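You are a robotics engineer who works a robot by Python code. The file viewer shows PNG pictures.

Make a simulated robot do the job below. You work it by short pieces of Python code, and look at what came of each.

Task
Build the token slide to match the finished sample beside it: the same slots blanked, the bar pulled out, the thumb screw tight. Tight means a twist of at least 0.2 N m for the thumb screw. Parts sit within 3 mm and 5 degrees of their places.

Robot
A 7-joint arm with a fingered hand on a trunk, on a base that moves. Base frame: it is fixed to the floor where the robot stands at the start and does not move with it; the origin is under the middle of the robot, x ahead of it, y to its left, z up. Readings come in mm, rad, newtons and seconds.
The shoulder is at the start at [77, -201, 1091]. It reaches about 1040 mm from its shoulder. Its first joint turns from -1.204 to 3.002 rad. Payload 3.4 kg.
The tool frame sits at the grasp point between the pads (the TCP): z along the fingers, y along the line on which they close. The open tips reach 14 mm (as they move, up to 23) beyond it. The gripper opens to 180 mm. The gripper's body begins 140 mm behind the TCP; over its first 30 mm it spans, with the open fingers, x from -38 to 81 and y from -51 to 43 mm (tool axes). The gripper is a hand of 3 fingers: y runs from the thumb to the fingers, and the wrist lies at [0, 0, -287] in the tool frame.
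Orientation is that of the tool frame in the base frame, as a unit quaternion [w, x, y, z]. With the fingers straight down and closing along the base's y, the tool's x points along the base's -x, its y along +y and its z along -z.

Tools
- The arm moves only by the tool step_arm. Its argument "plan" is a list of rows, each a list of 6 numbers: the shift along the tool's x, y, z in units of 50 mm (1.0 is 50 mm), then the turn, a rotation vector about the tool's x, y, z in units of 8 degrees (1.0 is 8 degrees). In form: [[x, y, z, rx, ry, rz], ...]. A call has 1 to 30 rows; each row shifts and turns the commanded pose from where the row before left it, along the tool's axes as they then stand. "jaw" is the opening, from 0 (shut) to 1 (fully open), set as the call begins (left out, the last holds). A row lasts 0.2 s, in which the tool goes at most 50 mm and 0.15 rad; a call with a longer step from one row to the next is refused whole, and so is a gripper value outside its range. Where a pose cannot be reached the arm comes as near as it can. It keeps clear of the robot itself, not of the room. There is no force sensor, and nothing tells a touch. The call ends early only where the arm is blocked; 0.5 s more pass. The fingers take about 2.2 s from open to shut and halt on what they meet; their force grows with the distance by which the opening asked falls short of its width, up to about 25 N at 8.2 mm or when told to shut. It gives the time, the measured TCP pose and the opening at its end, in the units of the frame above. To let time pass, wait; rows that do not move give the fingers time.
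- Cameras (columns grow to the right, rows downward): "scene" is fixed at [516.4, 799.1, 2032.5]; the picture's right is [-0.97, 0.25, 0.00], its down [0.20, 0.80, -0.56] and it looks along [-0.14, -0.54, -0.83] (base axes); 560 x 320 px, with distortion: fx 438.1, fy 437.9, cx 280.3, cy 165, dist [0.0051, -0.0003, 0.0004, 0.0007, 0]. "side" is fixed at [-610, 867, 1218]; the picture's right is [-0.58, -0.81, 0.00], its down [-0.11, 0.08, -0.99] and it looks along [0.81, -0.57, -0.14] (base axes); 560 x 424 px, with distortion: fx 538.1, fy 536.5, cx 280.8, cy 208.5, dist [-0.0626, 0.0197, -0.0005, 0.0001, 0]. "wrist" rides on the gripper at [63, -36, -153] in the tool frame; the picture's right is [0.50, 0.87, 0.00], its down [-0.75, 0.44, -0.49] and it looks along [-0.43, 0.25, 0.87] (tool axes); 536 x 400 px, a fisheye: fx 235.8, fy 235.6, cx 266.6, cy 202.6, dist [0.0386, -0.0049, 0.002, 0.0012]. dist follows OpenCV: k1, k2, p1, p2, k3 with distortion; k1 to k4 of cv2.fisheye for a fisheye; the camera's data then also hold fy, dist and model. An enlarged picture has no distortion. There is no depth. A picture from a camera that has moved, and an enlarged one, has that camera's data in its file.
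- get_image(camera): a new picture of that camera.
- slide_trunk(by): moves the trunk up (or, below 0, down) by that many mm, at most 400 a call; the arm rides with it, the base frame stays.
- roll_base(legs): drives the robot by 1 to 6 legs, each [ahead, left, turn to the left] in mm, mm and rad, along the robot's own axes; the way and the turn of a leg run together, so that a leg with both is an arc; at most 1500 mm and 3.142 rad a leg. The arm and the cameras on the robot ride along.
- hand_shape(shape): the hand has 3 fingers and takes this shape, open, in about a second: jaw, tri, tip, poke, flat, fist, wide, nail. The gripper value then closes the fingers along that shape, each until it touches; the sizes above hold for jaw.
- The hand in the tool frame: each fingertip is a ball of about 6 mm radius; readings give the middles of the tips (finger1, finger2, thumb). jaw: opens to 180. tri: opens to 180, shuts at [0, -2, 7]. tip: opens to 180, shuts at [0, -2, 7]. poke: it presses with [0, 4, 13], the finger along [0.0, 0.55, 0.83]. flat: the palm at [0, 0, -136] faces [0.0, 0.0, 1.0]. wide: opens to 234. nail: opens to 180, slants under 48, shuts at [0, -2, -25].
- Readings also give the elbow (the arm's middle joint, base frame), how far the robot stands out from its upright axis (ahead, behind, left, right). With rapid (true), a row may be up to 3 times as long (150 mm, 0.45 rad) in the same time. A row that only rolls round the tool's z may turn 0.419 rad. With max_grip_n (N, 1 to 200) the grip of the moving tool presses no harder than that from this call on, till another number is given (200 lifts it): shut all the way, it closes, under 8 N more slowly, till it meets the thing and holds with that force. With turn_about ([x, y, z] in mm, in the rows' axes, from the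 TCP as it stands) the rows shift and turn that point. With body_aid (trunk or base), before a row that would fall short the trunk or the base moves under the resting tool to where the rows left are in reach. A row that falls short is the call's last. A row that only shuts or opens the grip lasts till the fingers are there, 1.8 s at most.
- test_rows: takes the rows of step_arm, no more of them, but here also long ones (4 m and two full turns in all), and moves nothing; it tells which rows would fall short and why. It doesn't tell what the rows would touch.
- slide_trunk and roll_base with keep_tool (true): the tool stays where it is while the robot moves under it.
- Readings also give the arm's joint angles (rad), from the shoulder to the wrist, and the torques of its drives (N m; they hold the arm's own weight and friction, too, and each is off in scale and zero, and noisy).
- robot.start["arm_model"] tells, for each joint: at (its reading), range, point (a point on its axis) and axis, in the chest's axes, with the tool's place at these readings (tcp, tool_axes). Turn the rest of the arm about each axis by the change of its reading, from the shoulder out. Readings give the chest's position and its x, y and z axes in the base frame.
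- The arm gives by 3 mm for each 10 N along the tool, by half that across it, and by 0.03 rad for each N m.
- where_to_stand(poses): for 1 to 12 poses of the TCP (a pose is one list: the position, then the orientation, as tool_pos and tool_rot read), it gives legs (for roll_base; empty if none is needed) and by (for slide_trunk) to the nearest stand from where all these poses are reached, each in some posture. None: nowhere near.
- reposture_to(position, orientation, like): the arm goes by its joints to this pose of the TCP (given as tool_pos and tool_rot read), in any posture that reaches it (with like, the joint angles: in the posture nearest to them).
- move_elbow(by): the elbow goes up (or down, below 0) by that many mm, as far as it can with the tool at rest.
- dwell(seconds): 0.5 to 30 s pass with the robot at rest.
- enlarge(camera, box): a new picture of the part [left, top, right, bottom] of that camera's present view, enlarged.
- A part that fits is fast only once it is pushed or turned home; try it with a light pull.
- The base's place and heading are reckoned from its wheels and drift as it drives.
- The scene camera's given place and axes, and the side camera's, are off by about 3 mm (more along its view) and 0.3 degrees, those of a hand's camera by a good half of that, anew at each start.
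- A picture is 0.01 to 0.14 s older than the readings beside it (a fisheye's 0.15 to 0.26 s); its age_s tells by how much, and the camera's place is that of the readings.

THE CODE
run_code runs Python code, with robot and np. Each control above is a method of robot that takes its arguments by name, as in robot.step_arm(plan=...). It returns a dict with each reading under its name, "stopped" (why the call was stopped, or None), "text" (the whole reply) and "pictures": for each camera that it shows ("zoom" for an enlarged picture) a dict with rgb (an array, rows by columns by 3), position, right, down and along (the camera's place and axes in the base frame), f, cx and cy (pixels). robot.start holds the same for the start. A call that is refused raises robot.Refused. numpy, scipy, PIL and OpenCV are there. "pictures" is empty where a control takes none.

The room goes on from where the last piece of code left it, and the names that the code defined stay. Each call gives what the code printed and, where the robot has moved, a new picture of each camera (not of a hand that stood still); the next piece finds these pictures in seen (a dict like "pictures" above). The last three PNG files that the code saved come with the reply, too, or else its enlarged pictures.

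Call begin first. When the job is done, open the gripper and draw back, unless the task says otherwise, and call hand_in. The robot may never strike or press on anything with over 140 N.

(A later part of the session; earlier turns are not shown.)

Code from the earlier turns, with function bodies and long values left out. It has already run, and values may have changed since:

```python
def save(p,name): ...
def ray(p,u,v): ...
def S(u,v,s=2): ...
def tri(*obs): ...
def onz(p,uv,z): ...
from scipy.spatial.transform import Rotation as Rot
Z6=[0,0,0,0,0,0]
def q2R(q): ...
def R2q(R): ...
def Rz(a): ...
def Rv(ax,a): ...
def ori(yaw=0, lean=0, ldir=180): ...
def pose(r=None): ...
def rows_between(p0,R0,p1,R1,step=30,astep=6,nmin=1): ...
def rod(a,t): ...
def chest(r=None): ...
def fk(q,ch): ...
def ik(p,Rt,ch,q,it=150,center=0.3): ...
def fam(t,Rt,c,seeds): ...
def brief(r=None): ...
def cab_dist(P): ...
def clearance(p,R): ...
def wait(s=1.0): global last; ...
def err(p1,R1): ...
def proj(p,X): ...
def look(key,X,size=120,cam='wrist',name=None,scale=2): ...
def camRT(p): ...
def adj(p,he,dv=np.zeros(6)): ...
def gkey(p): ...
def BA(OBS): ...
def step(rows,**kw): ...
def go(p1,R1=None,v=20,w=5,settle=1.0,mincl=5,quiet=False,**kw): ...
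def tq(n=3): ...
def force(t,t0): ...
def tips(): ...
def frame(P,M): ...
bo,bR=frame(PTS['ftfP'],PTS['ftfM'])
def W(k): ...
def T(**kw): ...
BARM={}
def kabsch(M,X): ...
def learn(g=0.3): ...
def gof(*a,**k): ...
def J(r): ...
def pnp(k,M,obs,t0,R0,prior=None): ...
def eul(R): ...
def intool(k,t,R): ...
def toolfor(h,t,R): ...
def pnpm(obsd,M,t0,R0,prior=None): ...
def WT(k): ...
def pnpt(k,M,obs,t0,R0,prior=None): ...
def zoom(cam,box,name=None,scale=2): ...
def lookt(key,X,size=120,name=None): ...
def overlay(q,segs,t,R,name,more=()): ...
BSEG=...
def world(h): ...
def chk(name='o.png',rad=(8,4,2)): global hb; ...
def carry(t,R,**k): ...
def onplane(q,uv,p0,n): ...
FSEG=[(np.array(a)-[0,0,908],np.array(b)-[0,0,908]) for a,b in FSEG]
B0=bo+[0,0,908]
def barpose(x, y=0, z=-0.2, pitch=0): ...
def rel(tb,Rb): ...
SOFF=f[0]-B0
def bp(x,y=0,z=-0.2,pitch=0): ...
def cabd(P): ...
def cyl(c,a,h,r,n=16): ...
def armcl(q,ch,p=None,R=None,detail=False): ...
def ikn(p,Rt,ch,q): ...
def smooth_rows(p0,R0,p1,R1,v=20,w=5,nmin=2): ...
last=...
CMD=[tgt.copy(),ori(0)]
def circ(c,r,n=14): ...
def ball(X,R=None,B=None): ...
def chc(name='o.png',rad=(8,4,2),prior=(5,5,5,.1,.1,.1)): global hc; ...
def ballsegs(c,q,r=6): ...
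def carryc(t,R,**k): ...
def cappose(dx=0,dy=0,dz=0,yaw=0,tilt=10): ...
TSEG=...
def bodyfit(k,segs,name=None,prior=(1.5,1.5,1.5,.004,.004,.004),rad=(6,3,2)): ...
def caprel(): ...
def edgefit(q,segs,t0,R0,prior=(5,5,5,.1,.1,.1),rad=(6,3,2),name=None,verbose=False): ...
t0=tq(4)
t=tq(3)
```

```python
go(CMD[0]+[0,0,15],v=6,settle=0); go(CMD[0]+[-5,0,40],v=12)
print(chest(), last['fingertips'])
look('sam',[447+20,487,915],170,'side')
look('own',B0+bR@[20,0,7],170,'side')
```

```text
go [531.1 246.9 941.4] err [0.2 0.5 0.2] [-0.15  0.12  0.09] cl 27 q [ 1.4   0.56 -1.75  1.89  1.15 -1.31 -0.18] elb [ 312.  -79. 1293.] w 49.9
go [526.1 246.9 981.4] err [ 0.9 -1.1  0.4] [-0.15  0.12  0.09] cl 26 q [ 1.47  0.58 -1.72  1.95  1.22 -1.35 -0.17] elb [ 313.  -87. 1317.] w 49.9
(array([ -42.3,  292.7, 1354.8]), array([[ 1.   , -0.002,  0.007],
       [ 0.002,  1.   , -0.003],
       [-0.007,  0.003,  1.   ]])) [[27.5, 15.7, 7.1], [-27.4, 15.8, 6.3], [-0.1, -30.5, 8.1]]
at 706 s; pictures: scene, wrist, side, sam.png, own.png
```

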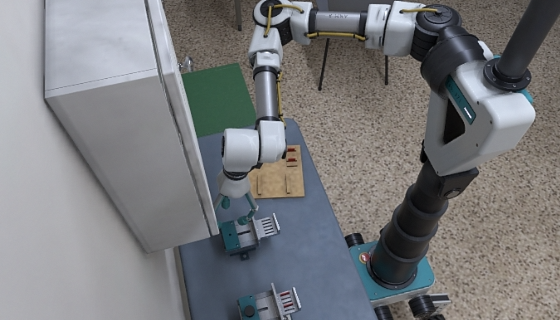

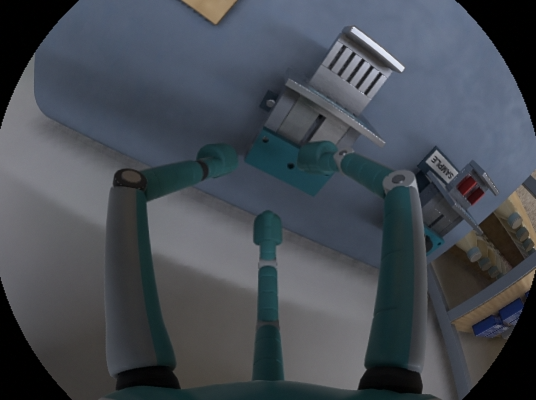

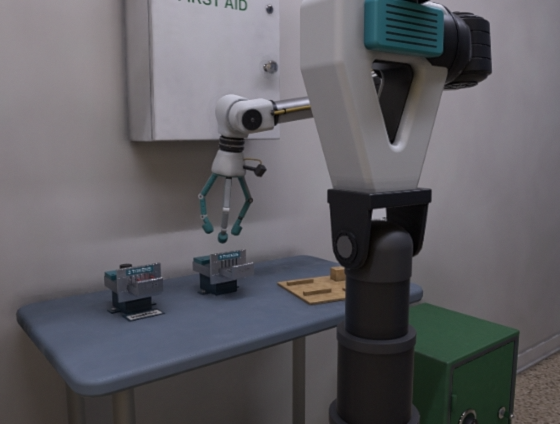

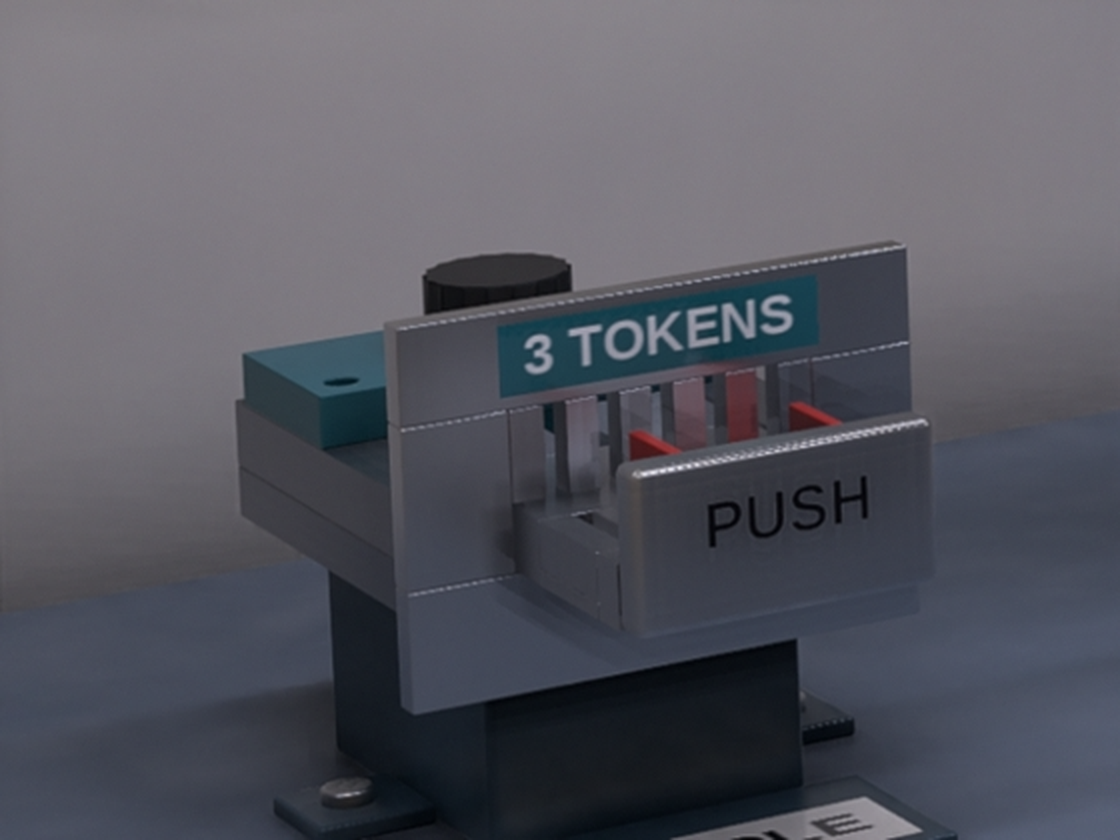

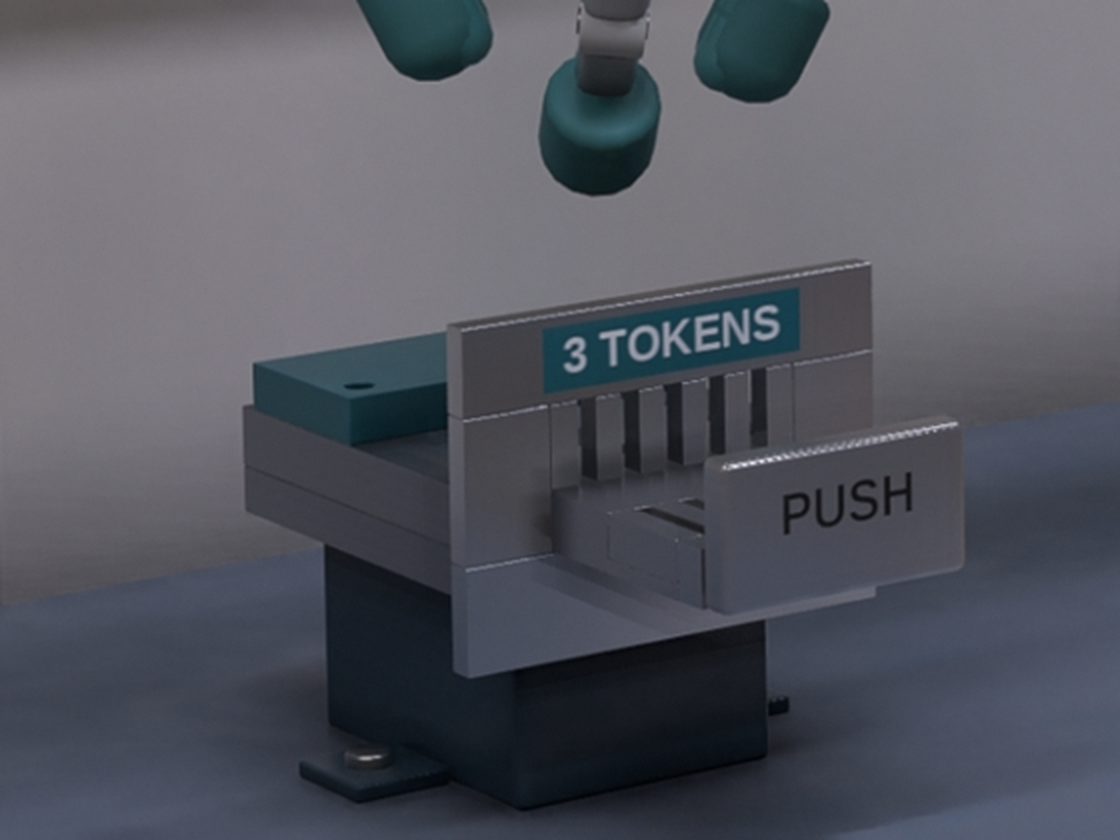

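```python
step([Z6],jaw=J(9.6))
gof(B0+bR@[-34,-5,75],ori(2.91),v=20,w=3)
print(last['fingertips'],last['gripper_width'])
look('fs',CMD[0]+[0,0,5],200,'side')
lookt('fw',[0,0,40],190)
```

```text
go [424.9 261.4 983. ] err [ 0.7  0.7 -1.7] [ 0.   -0.11 -0.16] cl 28 q [ 1.48  0.57 -1.71  2.09  1.4  -1.45 -0.08] elb [ 312.  -85. 1322.] w 6.2
[[7.8, 5.3, 7.0], [-9.5, 5.2, 8.0], [0.2, -10.2, 7.7]] 6.2
at 710 s; pictures: scene, wrist, side, fs.png, fw.png
```

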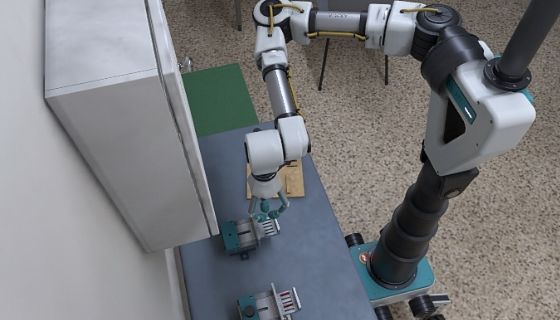

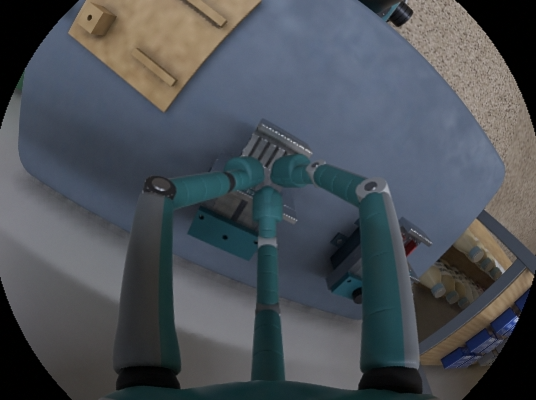

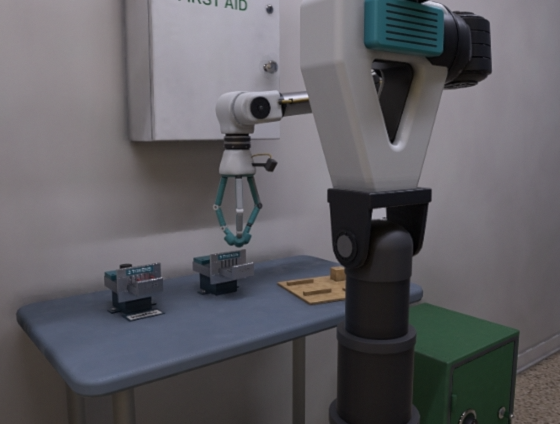

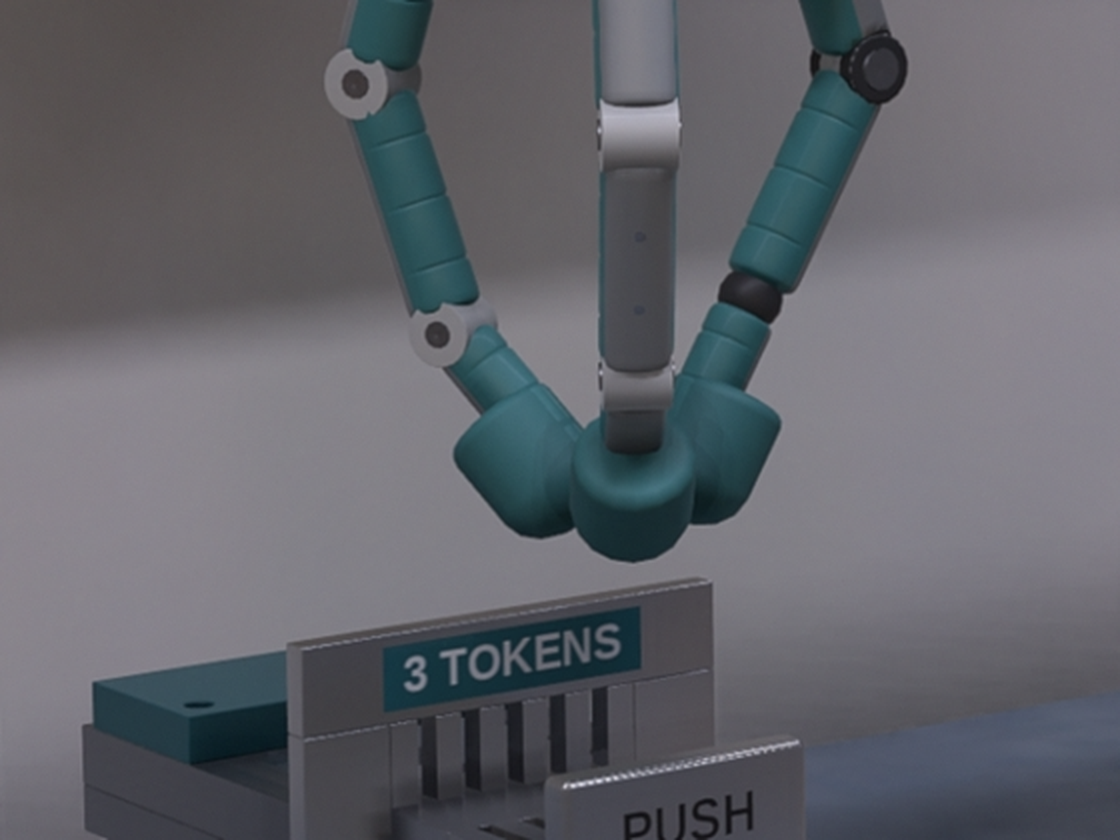

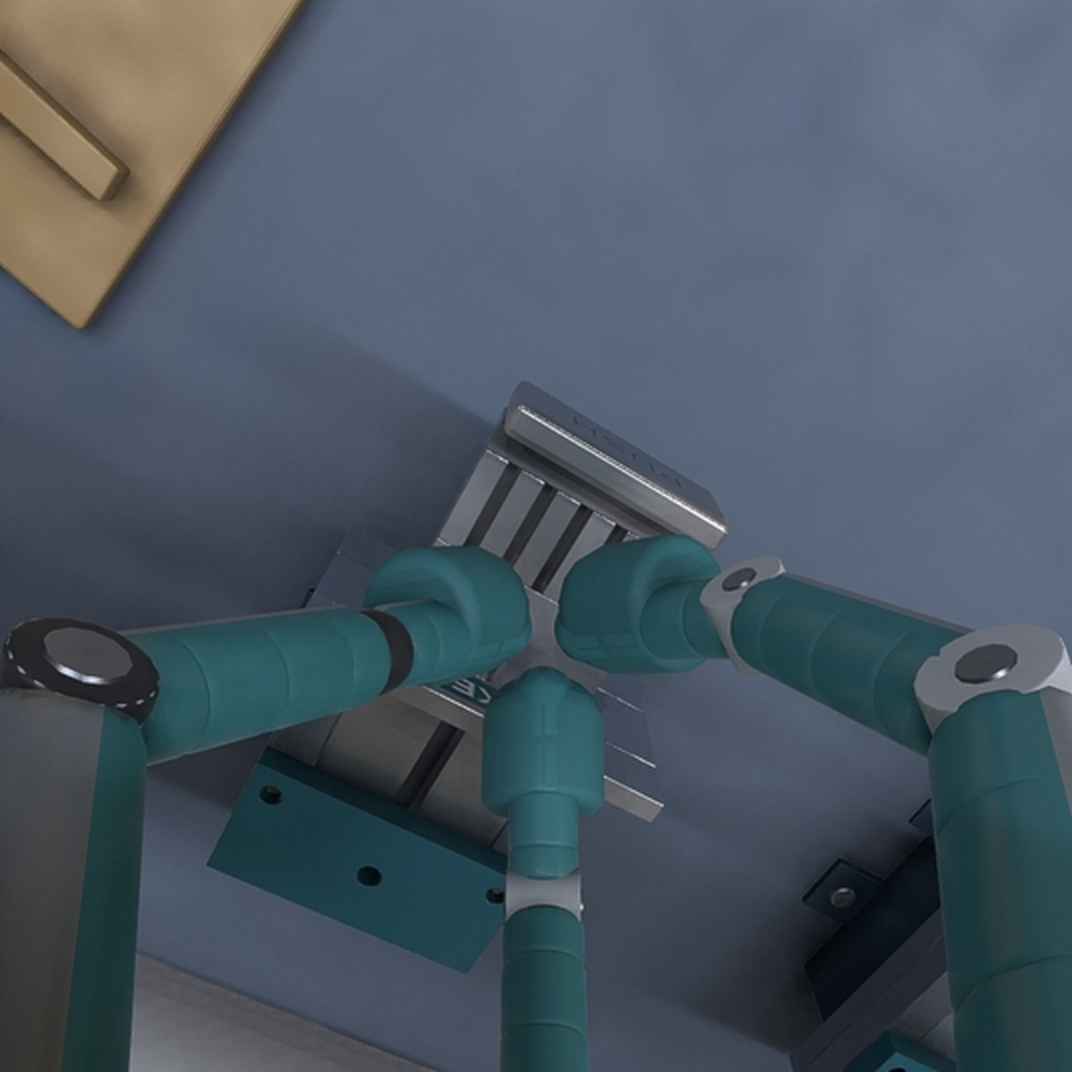

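```python
print(SOFF)
q=W('fs'); p,R=CMD
for nm,uv,hd,off in [('f2 DIP',(437,334),32.9,7.5),('f2 PIP',(354,84),32.9,8.5),('th DIP',(750,297),272.9,0),('th PIP',(880,66),272.9,9)]:
    d=np.array([np.cos(np.radians(hd)),np.sin(np.radians(hd)),0]); n=np.cross([0,0,1],d); 
    if n@(q['position']-p)<0: n=-n
    u,v=S(*uv); ray=np.array(q['along'])+np.array(q['right'])*(u-q['cx'])/q['f']+np.array(q['down'])*(v-q['cy'])/q['f']
    s=(off+n@(p-q['position']))/(n@ray); X=q['position']+s*ray
    print(nm,'r',((X-p)@d).round(1),'above ball',(X[2]-(p[2]-7)).round(1))
```

```text
[-0.001 -0.164 -0.457]
f2 DIP r 36.2 above ball 26.5
f2 PIP r 52.9 above ball 74.6
th DIP r 29.8 above ball 31.6
th PIP r 54.9 above ball 75.9
at 710 s; pictures: none, as the robot has not moved
```

```python
print(BSEG); print(BARM)
step([Z6],jaw=J(31))
gof(B0+bR@[-77,0,45],ori(-27.1),v=15,w=4)
print(last['fingertips'],tips())
lookt('b1',[-35,20,30],150)
look('fs',B0+bR@[-40,0,10],200,'side')
```

```text
[((9.6, -27, 0), (9.6, 27, 0)), ((34.3, -27, 0), (34.3, 27, 0)), ((72.8, -27, 0), (72.8, 27, 0)), ((123.9, -27, 0), (123.9, 27, 0)), ((141.3, -27, 0), (141.3, 27, 0)), ((50, -27.6, 0), (140, -27.6, 0)), ((50, 27.6, 0), (140, 27.6, 0)), ((73.5, -3.8, 0), (123, -3.8, 0)), ((73.5, 3.8, 0), (123, 3.8, 0)), ((11, -21.8, 0), (33, -21.8, 0)), ((11, -18.2, 0), (33, -18.2, 0)), ((11, -11.8, 0), (33, -11.8, 0)), ((11, -8.2, 0), (33, -8.2, 0)), ((11, -1.8, 0), (33, -1.8, 0)), ((11, 1.8, 0), (33, 1.8, 0)), ((11, 8.2, 0), (33, 8.2, 0)), ((11, 11.8, 0), (33, 11.8, 0)), ((11, 18.2, 0), (33, 18.2, 0)), ((11, 21.8, 0), (33, 21.8, 0))]
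{'l0A': array([141.3,  27.6,   0. ]), 'l0B': array([141.3, -27.6,   0. ]), 'l1A': array([123.9,  27.6,   0. ]), 'l1B': array([123.9, -27.6,   0. ]), 'l2A': array([72.8, 27.6,  0. ]), 'l2B': array([ 72.8, -27.6,   0. ]), 'l3A': array([34.3, 27.6,  0. ]), 'l3B': array([ 34.3, -27.6,   0. ]), 'l4A': array([ 9.6, 27.6,  0. ]), 'l4B': array([  9.6, -27.6,   0. ]), 'srA': array([123.9,   3.8,   0. ]), 'srB': array([123.9,  -3.8,   0. ]), 'sfA': array([72.8,  3.8,  0. ]), 'sfB': array([72.8, -3.8,  0. ])}
go [381.7 264.3 953. ] err [-0.  -1.5  0. ] [-0.08 -0.33  0.28] cl 85 q [ 1.4   0.59 -1.73  2.2   1.29 -1.46  0.54] elb [ 305.  -90. 1295.] w 47.6
[[27.1, 15.4, 7.9], [-27.2, 16.4, 7.7], [0.2, -32.0, 7.8]] ('r', array([31.2, 31.8, 32. ]), 'z', array([7.9, 7.7, 7.8]))
at 716 s; pictures: scene, wrist, side, b1.png, fs.png
```

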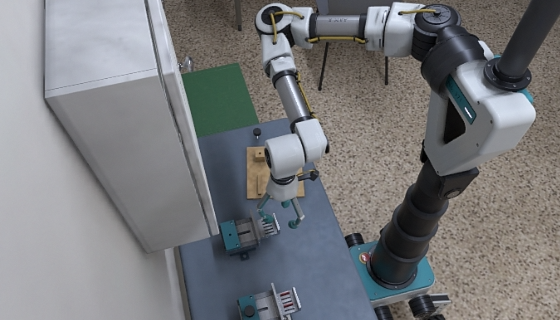

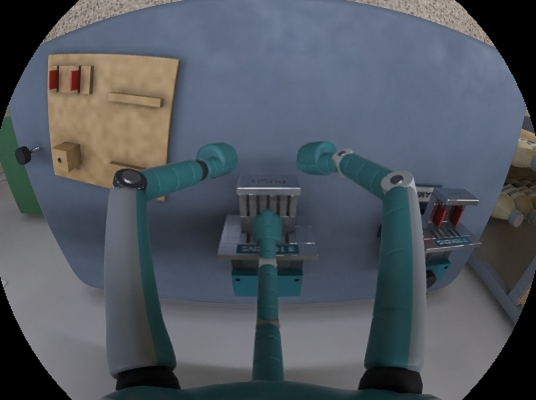

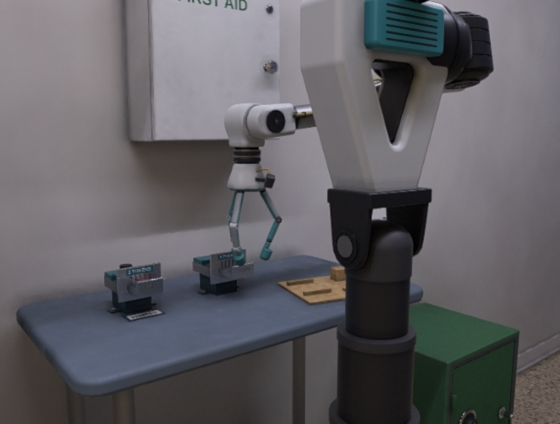

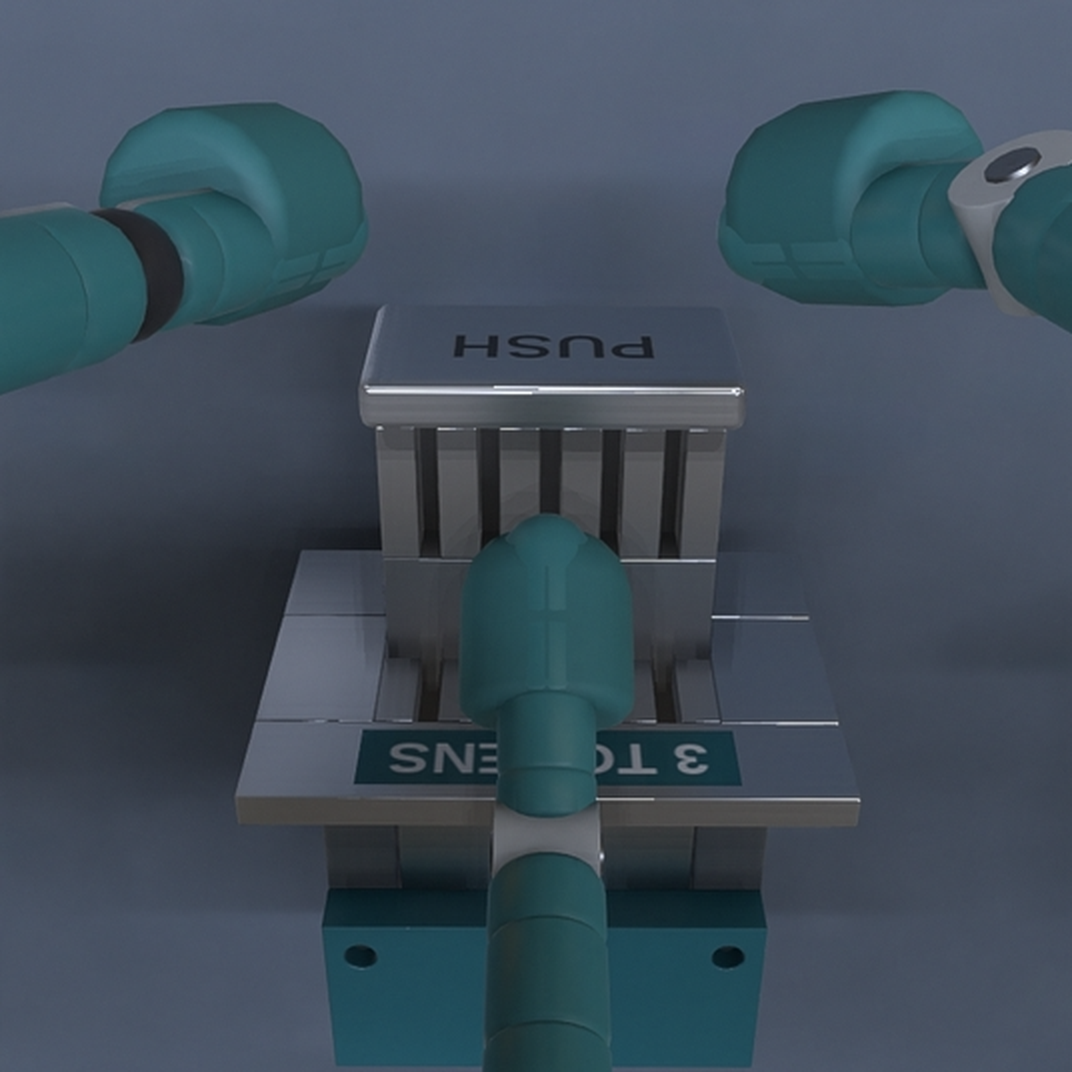

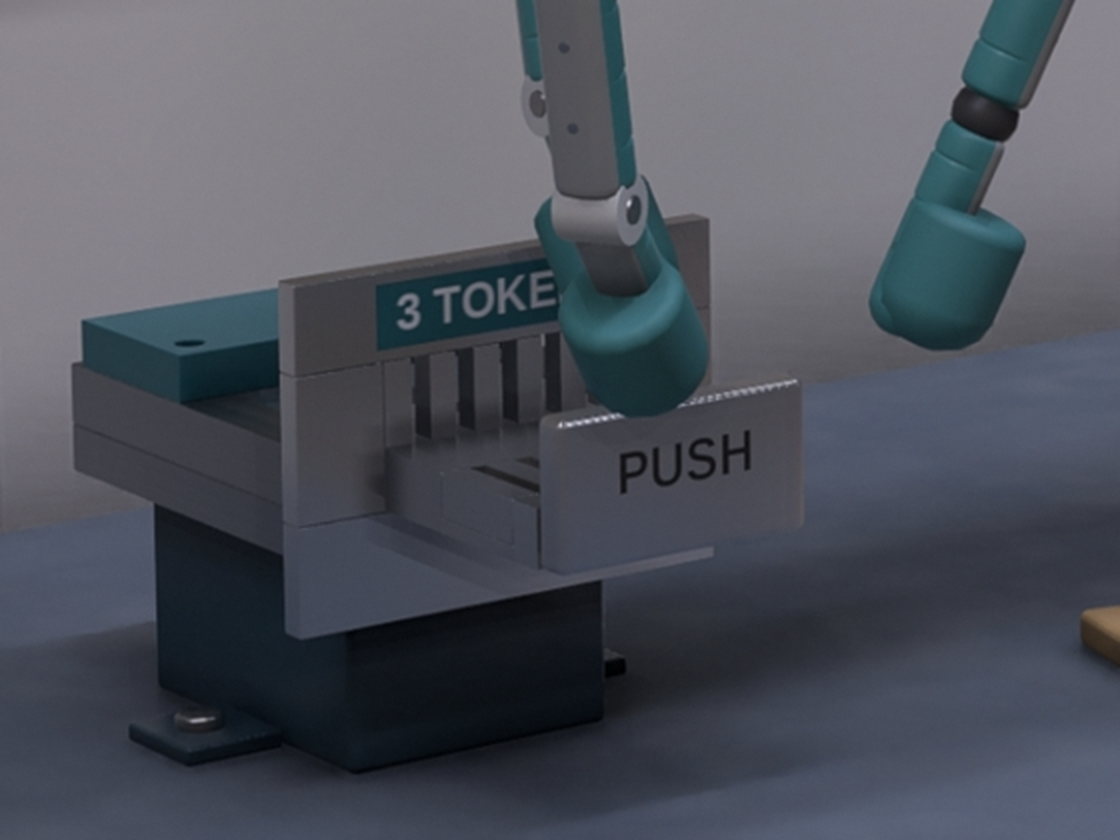

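```python
SLOT=[s for s in BSEG[9:]]+[((34.3,-27,0),(34.3,27,0))]+[((11,-27.6,0),(50,-27.6,0)),((11,27.6,0),(50,27.6,0))]
FACE=TSEG+[FSEG[i] for i in (2,3,5,6,7)]
def barfit(k,x0,name='bar.png',segs=SLOT):
    fb=bodyfit(k,FACE)
    h=edgefit(WT(k),segs,fb[0]+fb[1]@[x0,0,-0.2],fb[1],prior=(3,1,.5,.005,.005,.005),rad=(8,4,2))
    overlay(WT(k),FACE,fb[0],fb[1],name,more=[(segs,h[0],h[1],(0,255,0))])
    print('body fit',fb[2],'body origin',(CMD[0]+CMD[1]@fb[0]-B0).round(1),'bar fit',h[2],'bar in body',(fb[1].T@(h[0]-fb[0])).round(1),eul(fb[1].T@h[1]))
    return fb,h
fb,h=barfit('b1',-56)
```

```text
body fit (0.22, 0.75) body origin [-1.6  0.1 -0.3] bar fit (0.34, 0.84) bar in body [-54.5   0.3  -0.2] [ 0.01 -0.04  0.  ]
at 716 s; pictures: bar.png
```

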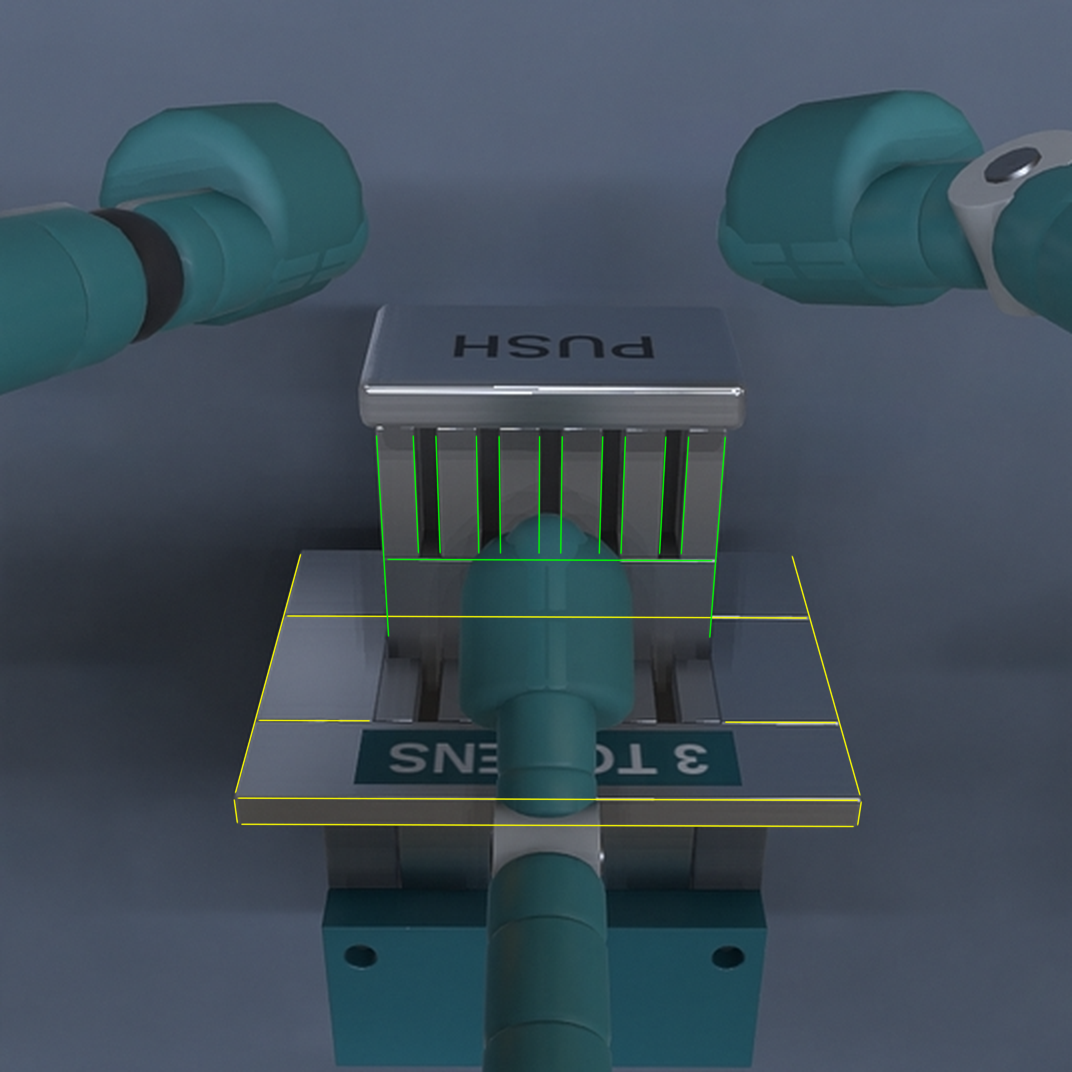

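```python
go(B0+bR@[-77,0,18.5],v=8); t0=tq(3)
go(B0+bR@[-91.5,0,18.5],v=2.5); print(force(tq(3),t0).round(1))
go(B0+bR@[-86,0,18.5],v=4,settle=0,quiet=True); gof(B0+bR@[-86,0,45],v=10)
lookt('b1',[-35,20,30],150); fb,h=barfit('b1',-64)
look('fs',B0+bR@[0,0,10],200,'side')
```

```text
go [381.7 264.3 926.5] err [1.9 0.5 2.2] [-0.07 -0.27  0.23] cl 128 q [ 1.36  0.58 -1.76  2.17  1.24 -1.43  0.54] elb [ 305.  -86. 1278.] w 47.6
go [367.2 263.5 926.5] err [-0.4  1.2  0.5] [-0.07 -0.27  0.23] cl 129 q [ 1.35  0.59 -1.77  2.22  1.22 -1.44  0.57] elb [ 301.  -94. 1275.] w 48.3
[ 0.6 -0.2  0.5]
go [372.7 263.8 953. ] err [-1.5  0.5  0.5] [-0.07 -0.27  0.23] cl 137 q [ 1.39  0.59 -1.73  2.23  1.28 -1.47  0.57] elb [ 304.  -90. 1286.] w 48.3
body fit (0.17, 0.76) body origin [-1.1 -1.3  0.6] bar fit (0.38, 0.89) bar in body [-66.5  -0.2  -0.4] [0.12 0.01 0.03]
at 727 s; pictures: scene, wrist, side, b1.png, bar.png, fs.png
```

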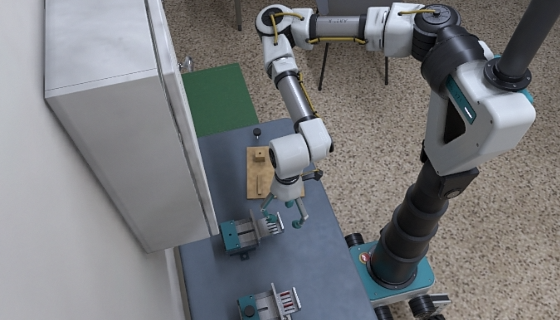

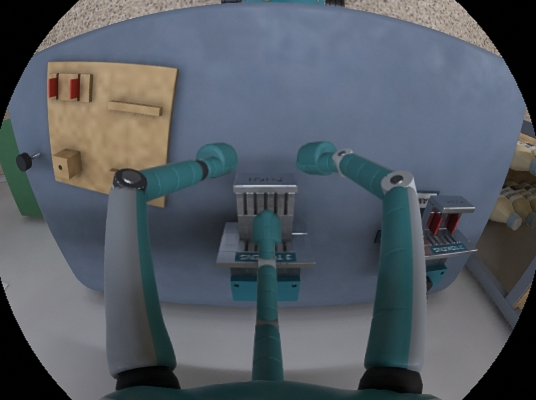

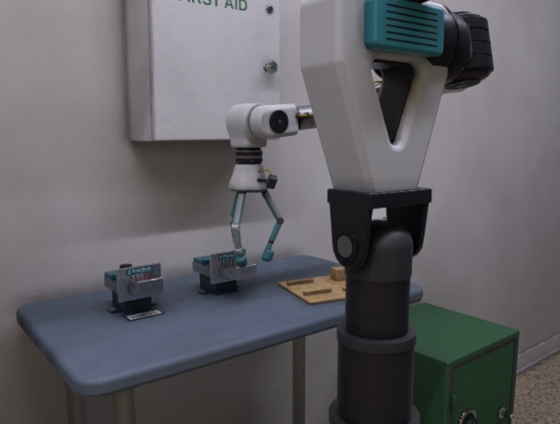

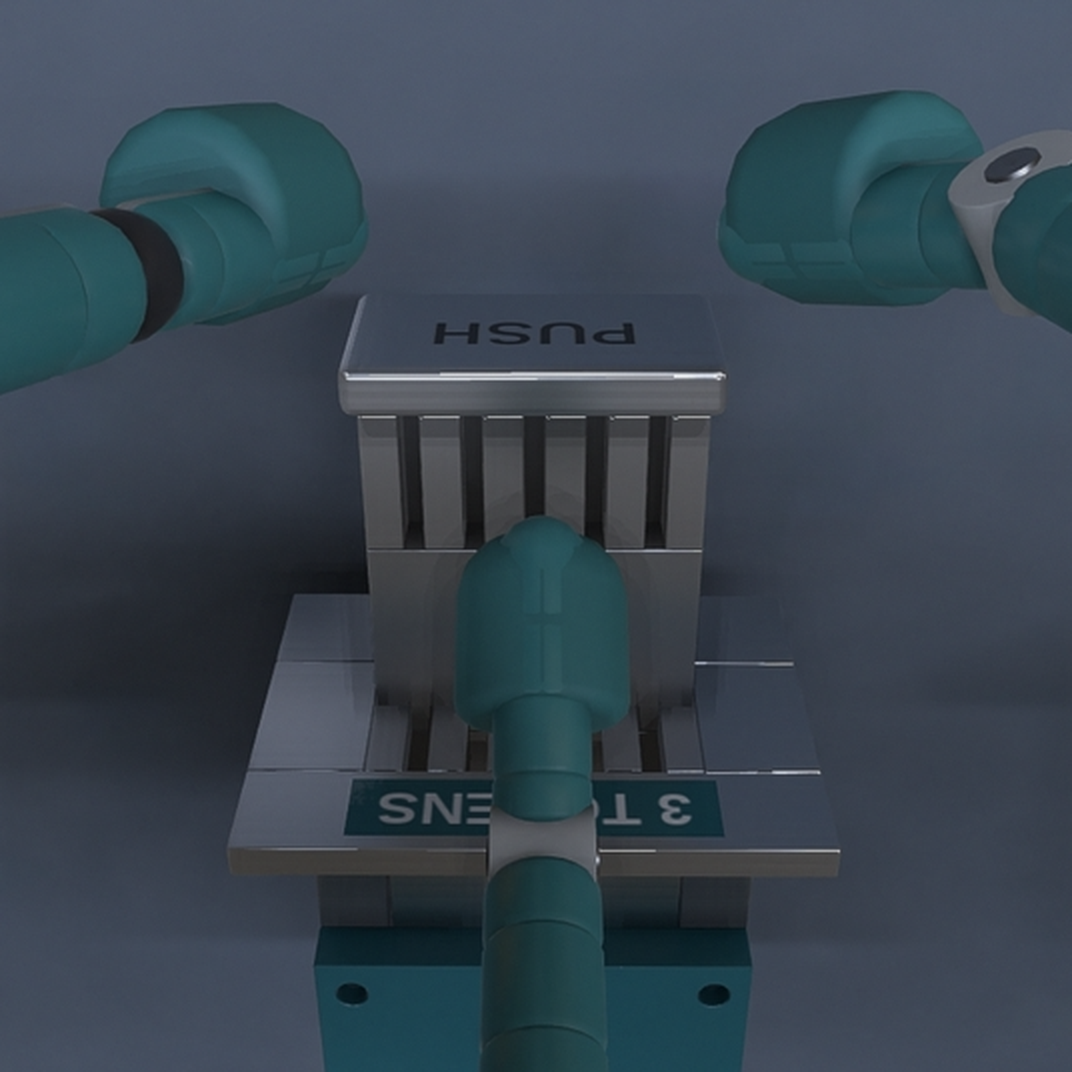

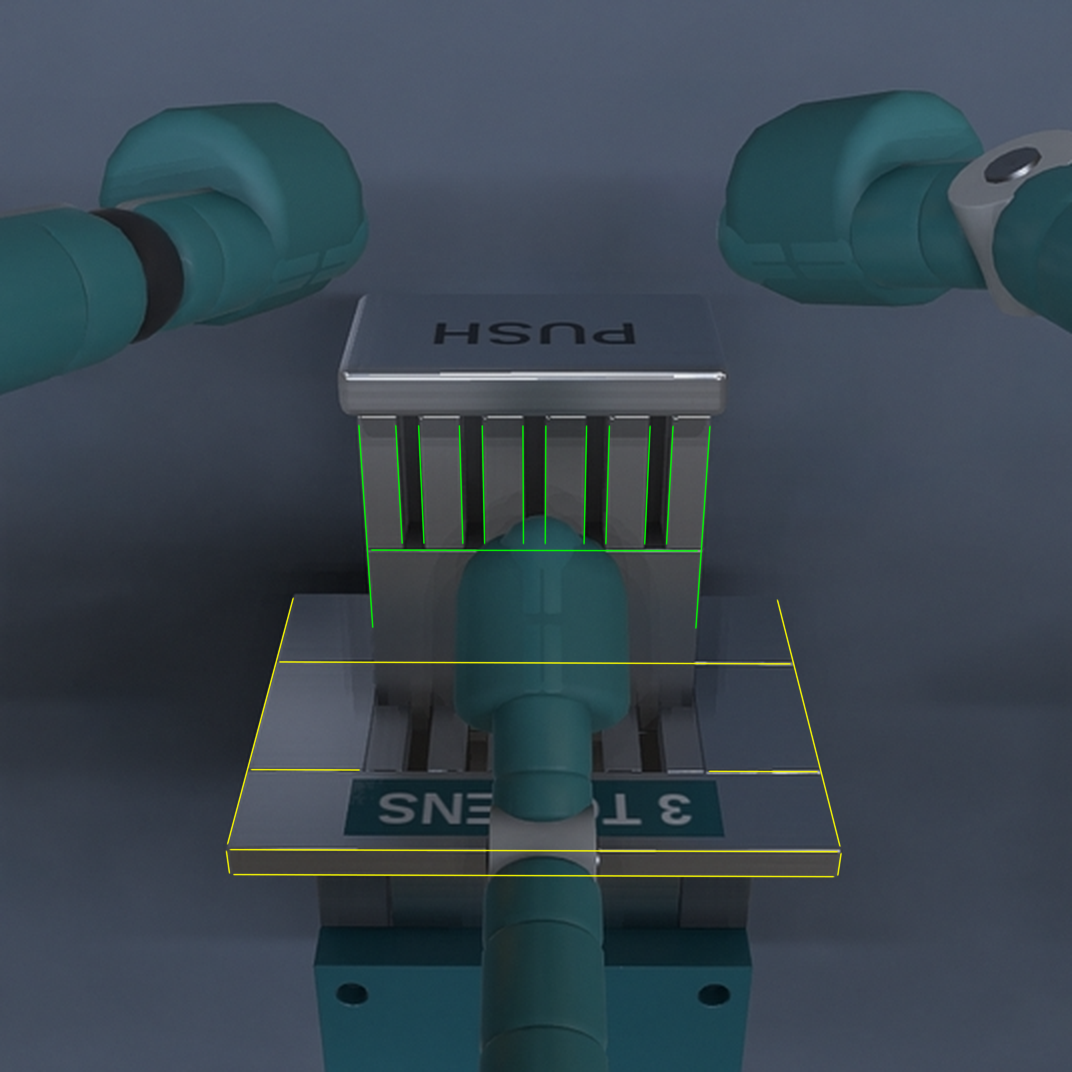

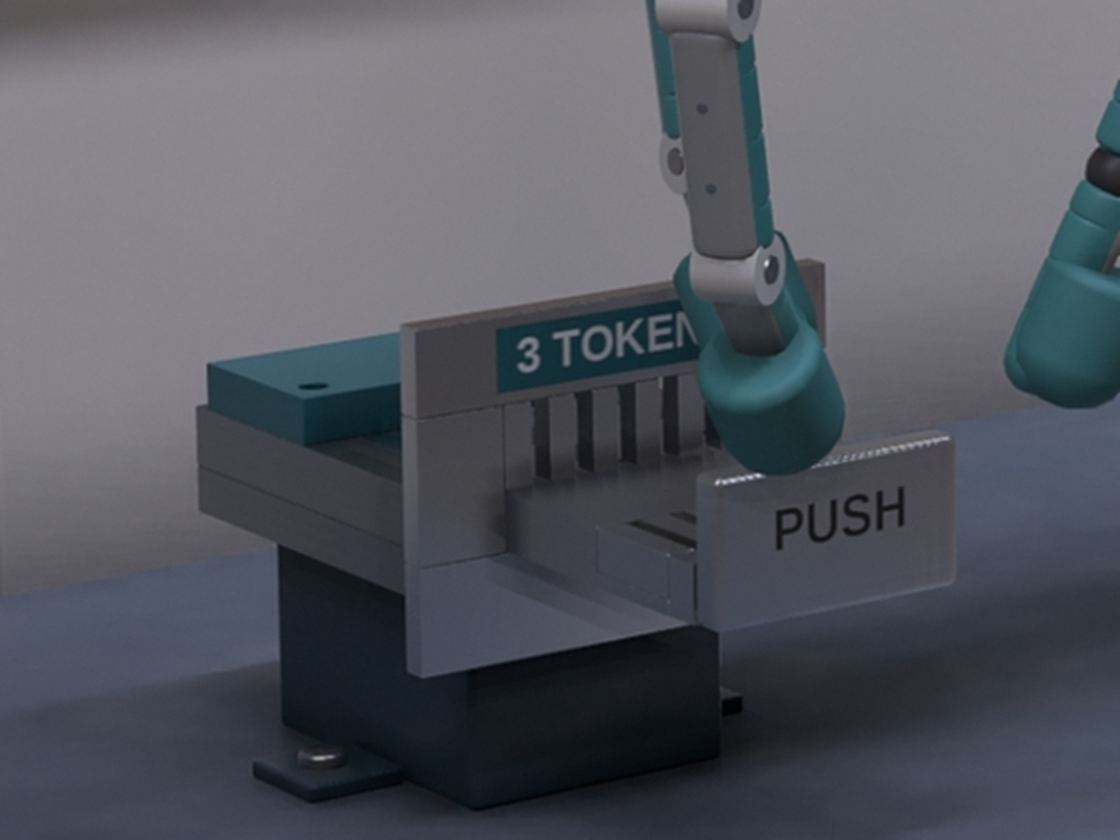

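```python
gof(B0+bR@[-86,0,75],v=15)
def tst(p1,R1):
    p0,R0=CMD; rv=Rot.from_matrix(R0.T@R1).as_rotvec()
    r=robot.test_rows(plan=[[float(x) for x in list(R0.T@(np.array(p1)-p0)/50)+list(np.degrees(rv)/8)]]); print(r['text'][:600])
tst([285,-8,872],ori(-10.7))
print(ikn(np.array([285,-8,872.]),ori(-10.7),chest(),np.array(last['joint angles']))[:2],chest()[0])
```

```text
go [372.7 263.8 983. ] err [-0.  -1.3 -0.1] [-0.05 -0.22  0.19] cl 133 q [ 1.44  0.6  -1.7   2.25  1.35 -1.49  0.57] elb [ 305.  -92. 1310.] w 48.3
every row is in reach
fingertips at the last pose, as now bent (base frame): [[261.0, 12.0, 865.0], [314.0, 2.0, 866.0], [278.0, -39.0, 865.0]]
(array([ 1.26 ,  1.348, -1.961,  2.402,  0.975, -1.179, -0.193]), np.float64(1.0396947469338126e-12)) [ -43.1  292.8 1357.8]
at 729 s; pictures: scene, wrist, side
```

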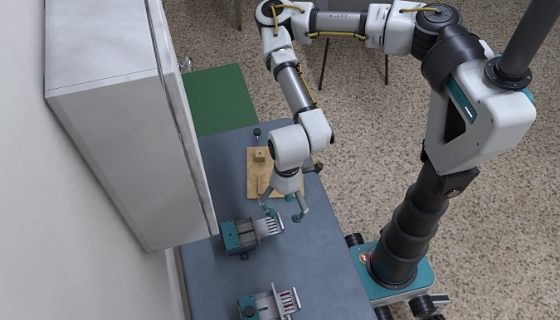

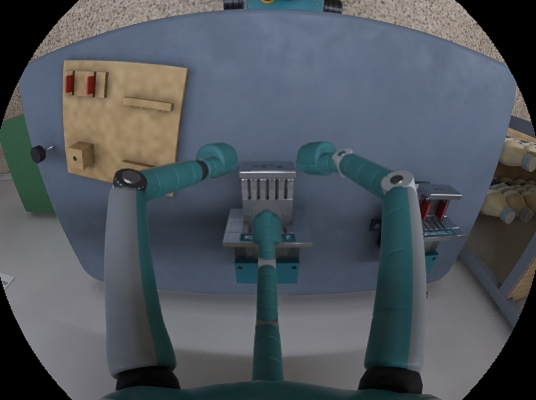

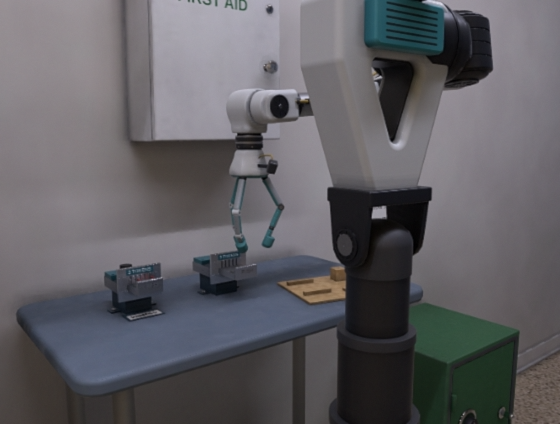

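```python
gof([335,130,965],ori(-10.7),v=25,w=4)
gof([320,75,915],v=20)
look('k1',[290,12,862],110)
gof([330,0,915],v=20)
look('k2',[290,12,862],110)
print(chest()[0])
```

```text
go [335. 130. 965.] err [-1.8  1.5 -0.2] [0.   0.   0.03] cl 135 q [ 1.4   0.98 -1.76  2.45  1.25 -1.44  0.12] elb [ 210. -205. 1311.] w 48.3
go [320.  75. 915.] err [ 0.3 -0.2  0.7] [ 0.   -0.    0.03] cl 168 q [ 1.33  1.13 -1.86  2.44  1.11 -1.34 -0.  ] elb [ 160. -237. 1300.] w 48.3
go [330.   0. 915.] err [-1.  -0.8  1.5] [ 0.   -0.    0.02] cl 171 q [ 1.34  1.29 -1.83  2.38  1.16 -1.3  -0.23] elb [ 106. -263. 1317.] w 48.3
[ -44.6  290.3 1355.7]
at 738 s; pictures: scene, wrist, side, k1.png, k2.png
```

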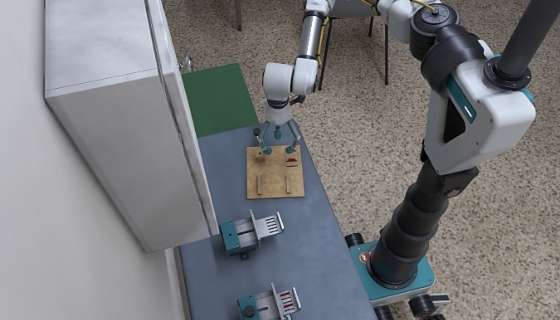

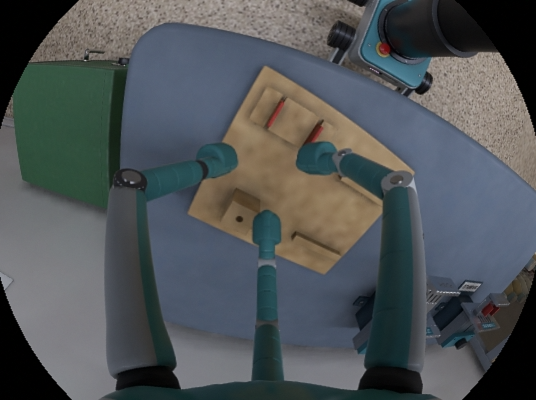

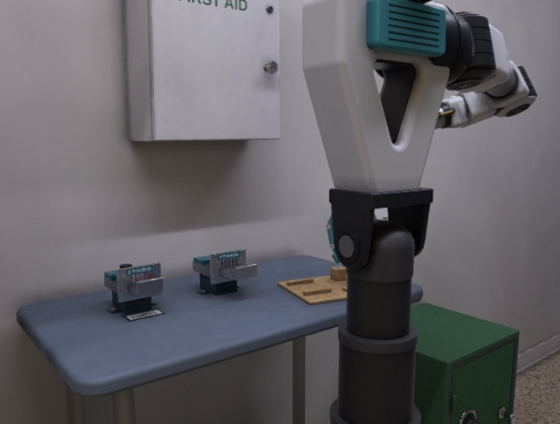

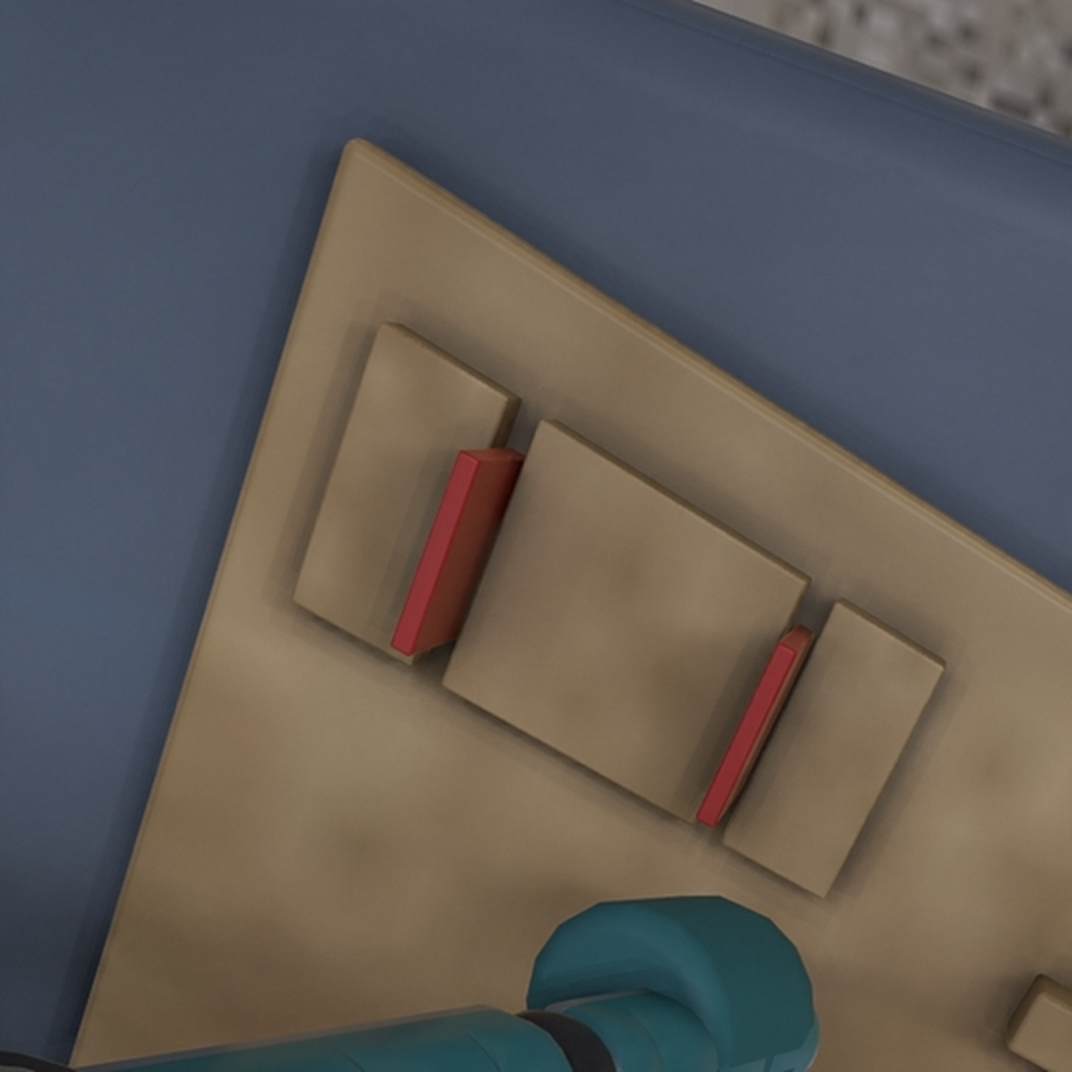

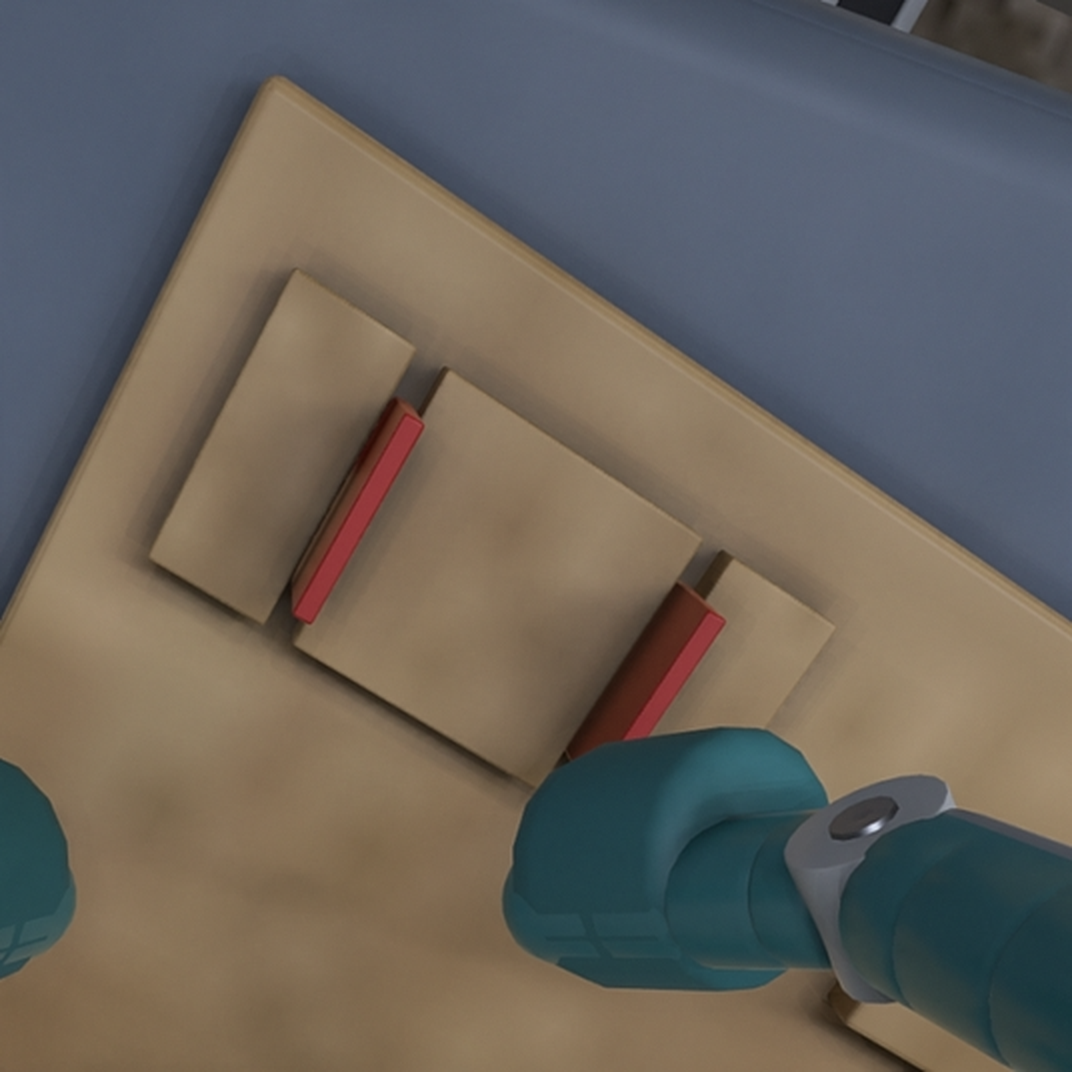

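```python
P={}
for n,a,b in [('b2nl',(459,451),(405,415)),('b2nr',(479,458),(424,422)),('b2fl',(391,647),(293,615)),('b2fr',(411,655),(311,623)),('b1nl',(779,643),(709,613)),('b1nr',(796,650),(725,622)),('h1',(541,421),(447,371)),('h2',(808,580),(700,541)),('h4',(443,684),(296,645)),('h5',(384,323),(296,270)),('h6',(294,600),(150,557)),('h7',(944,666),(834,627)),('h8',(838,602),(729,556))]:
    P[n]=T(k1=a,k2=b); print(n,P[n])
for n,uv in [('b1fl',(697,819)),('b1fr',(714,827)),('b1nl',(779,643)),('b1nr',(796,650))]:
    print(n,onz(W('k1'),*S(*uv),870))
```

```text
Traceback (most recent call last):
  File "code93", line 3, in <module>
    P[n]=T(k1=a,k2=b); print(n,P[n])
         ~^^^^^^^^^^^
  File "code30", line 4, in T
    def T(**kw): return tri(*[(W(k),S(*uv)) for k,uv in kw.items()])
                        ~~~^^^^^^^^^^^^^^^^^^^^^^^^^^^^^^^^^^^^^^^^^
  File "code4", line 15, in tri
    o,d=ray(p,*uv); M=np.eye(3)-np.outer(d,d); A+=M; b+=M@o; R.append((o,M))
        ~~~^^^^^^^
TypeError: 'numpy.ndarray' object is not callable
at 738 s; pictures: none, as the robot has not moved
```

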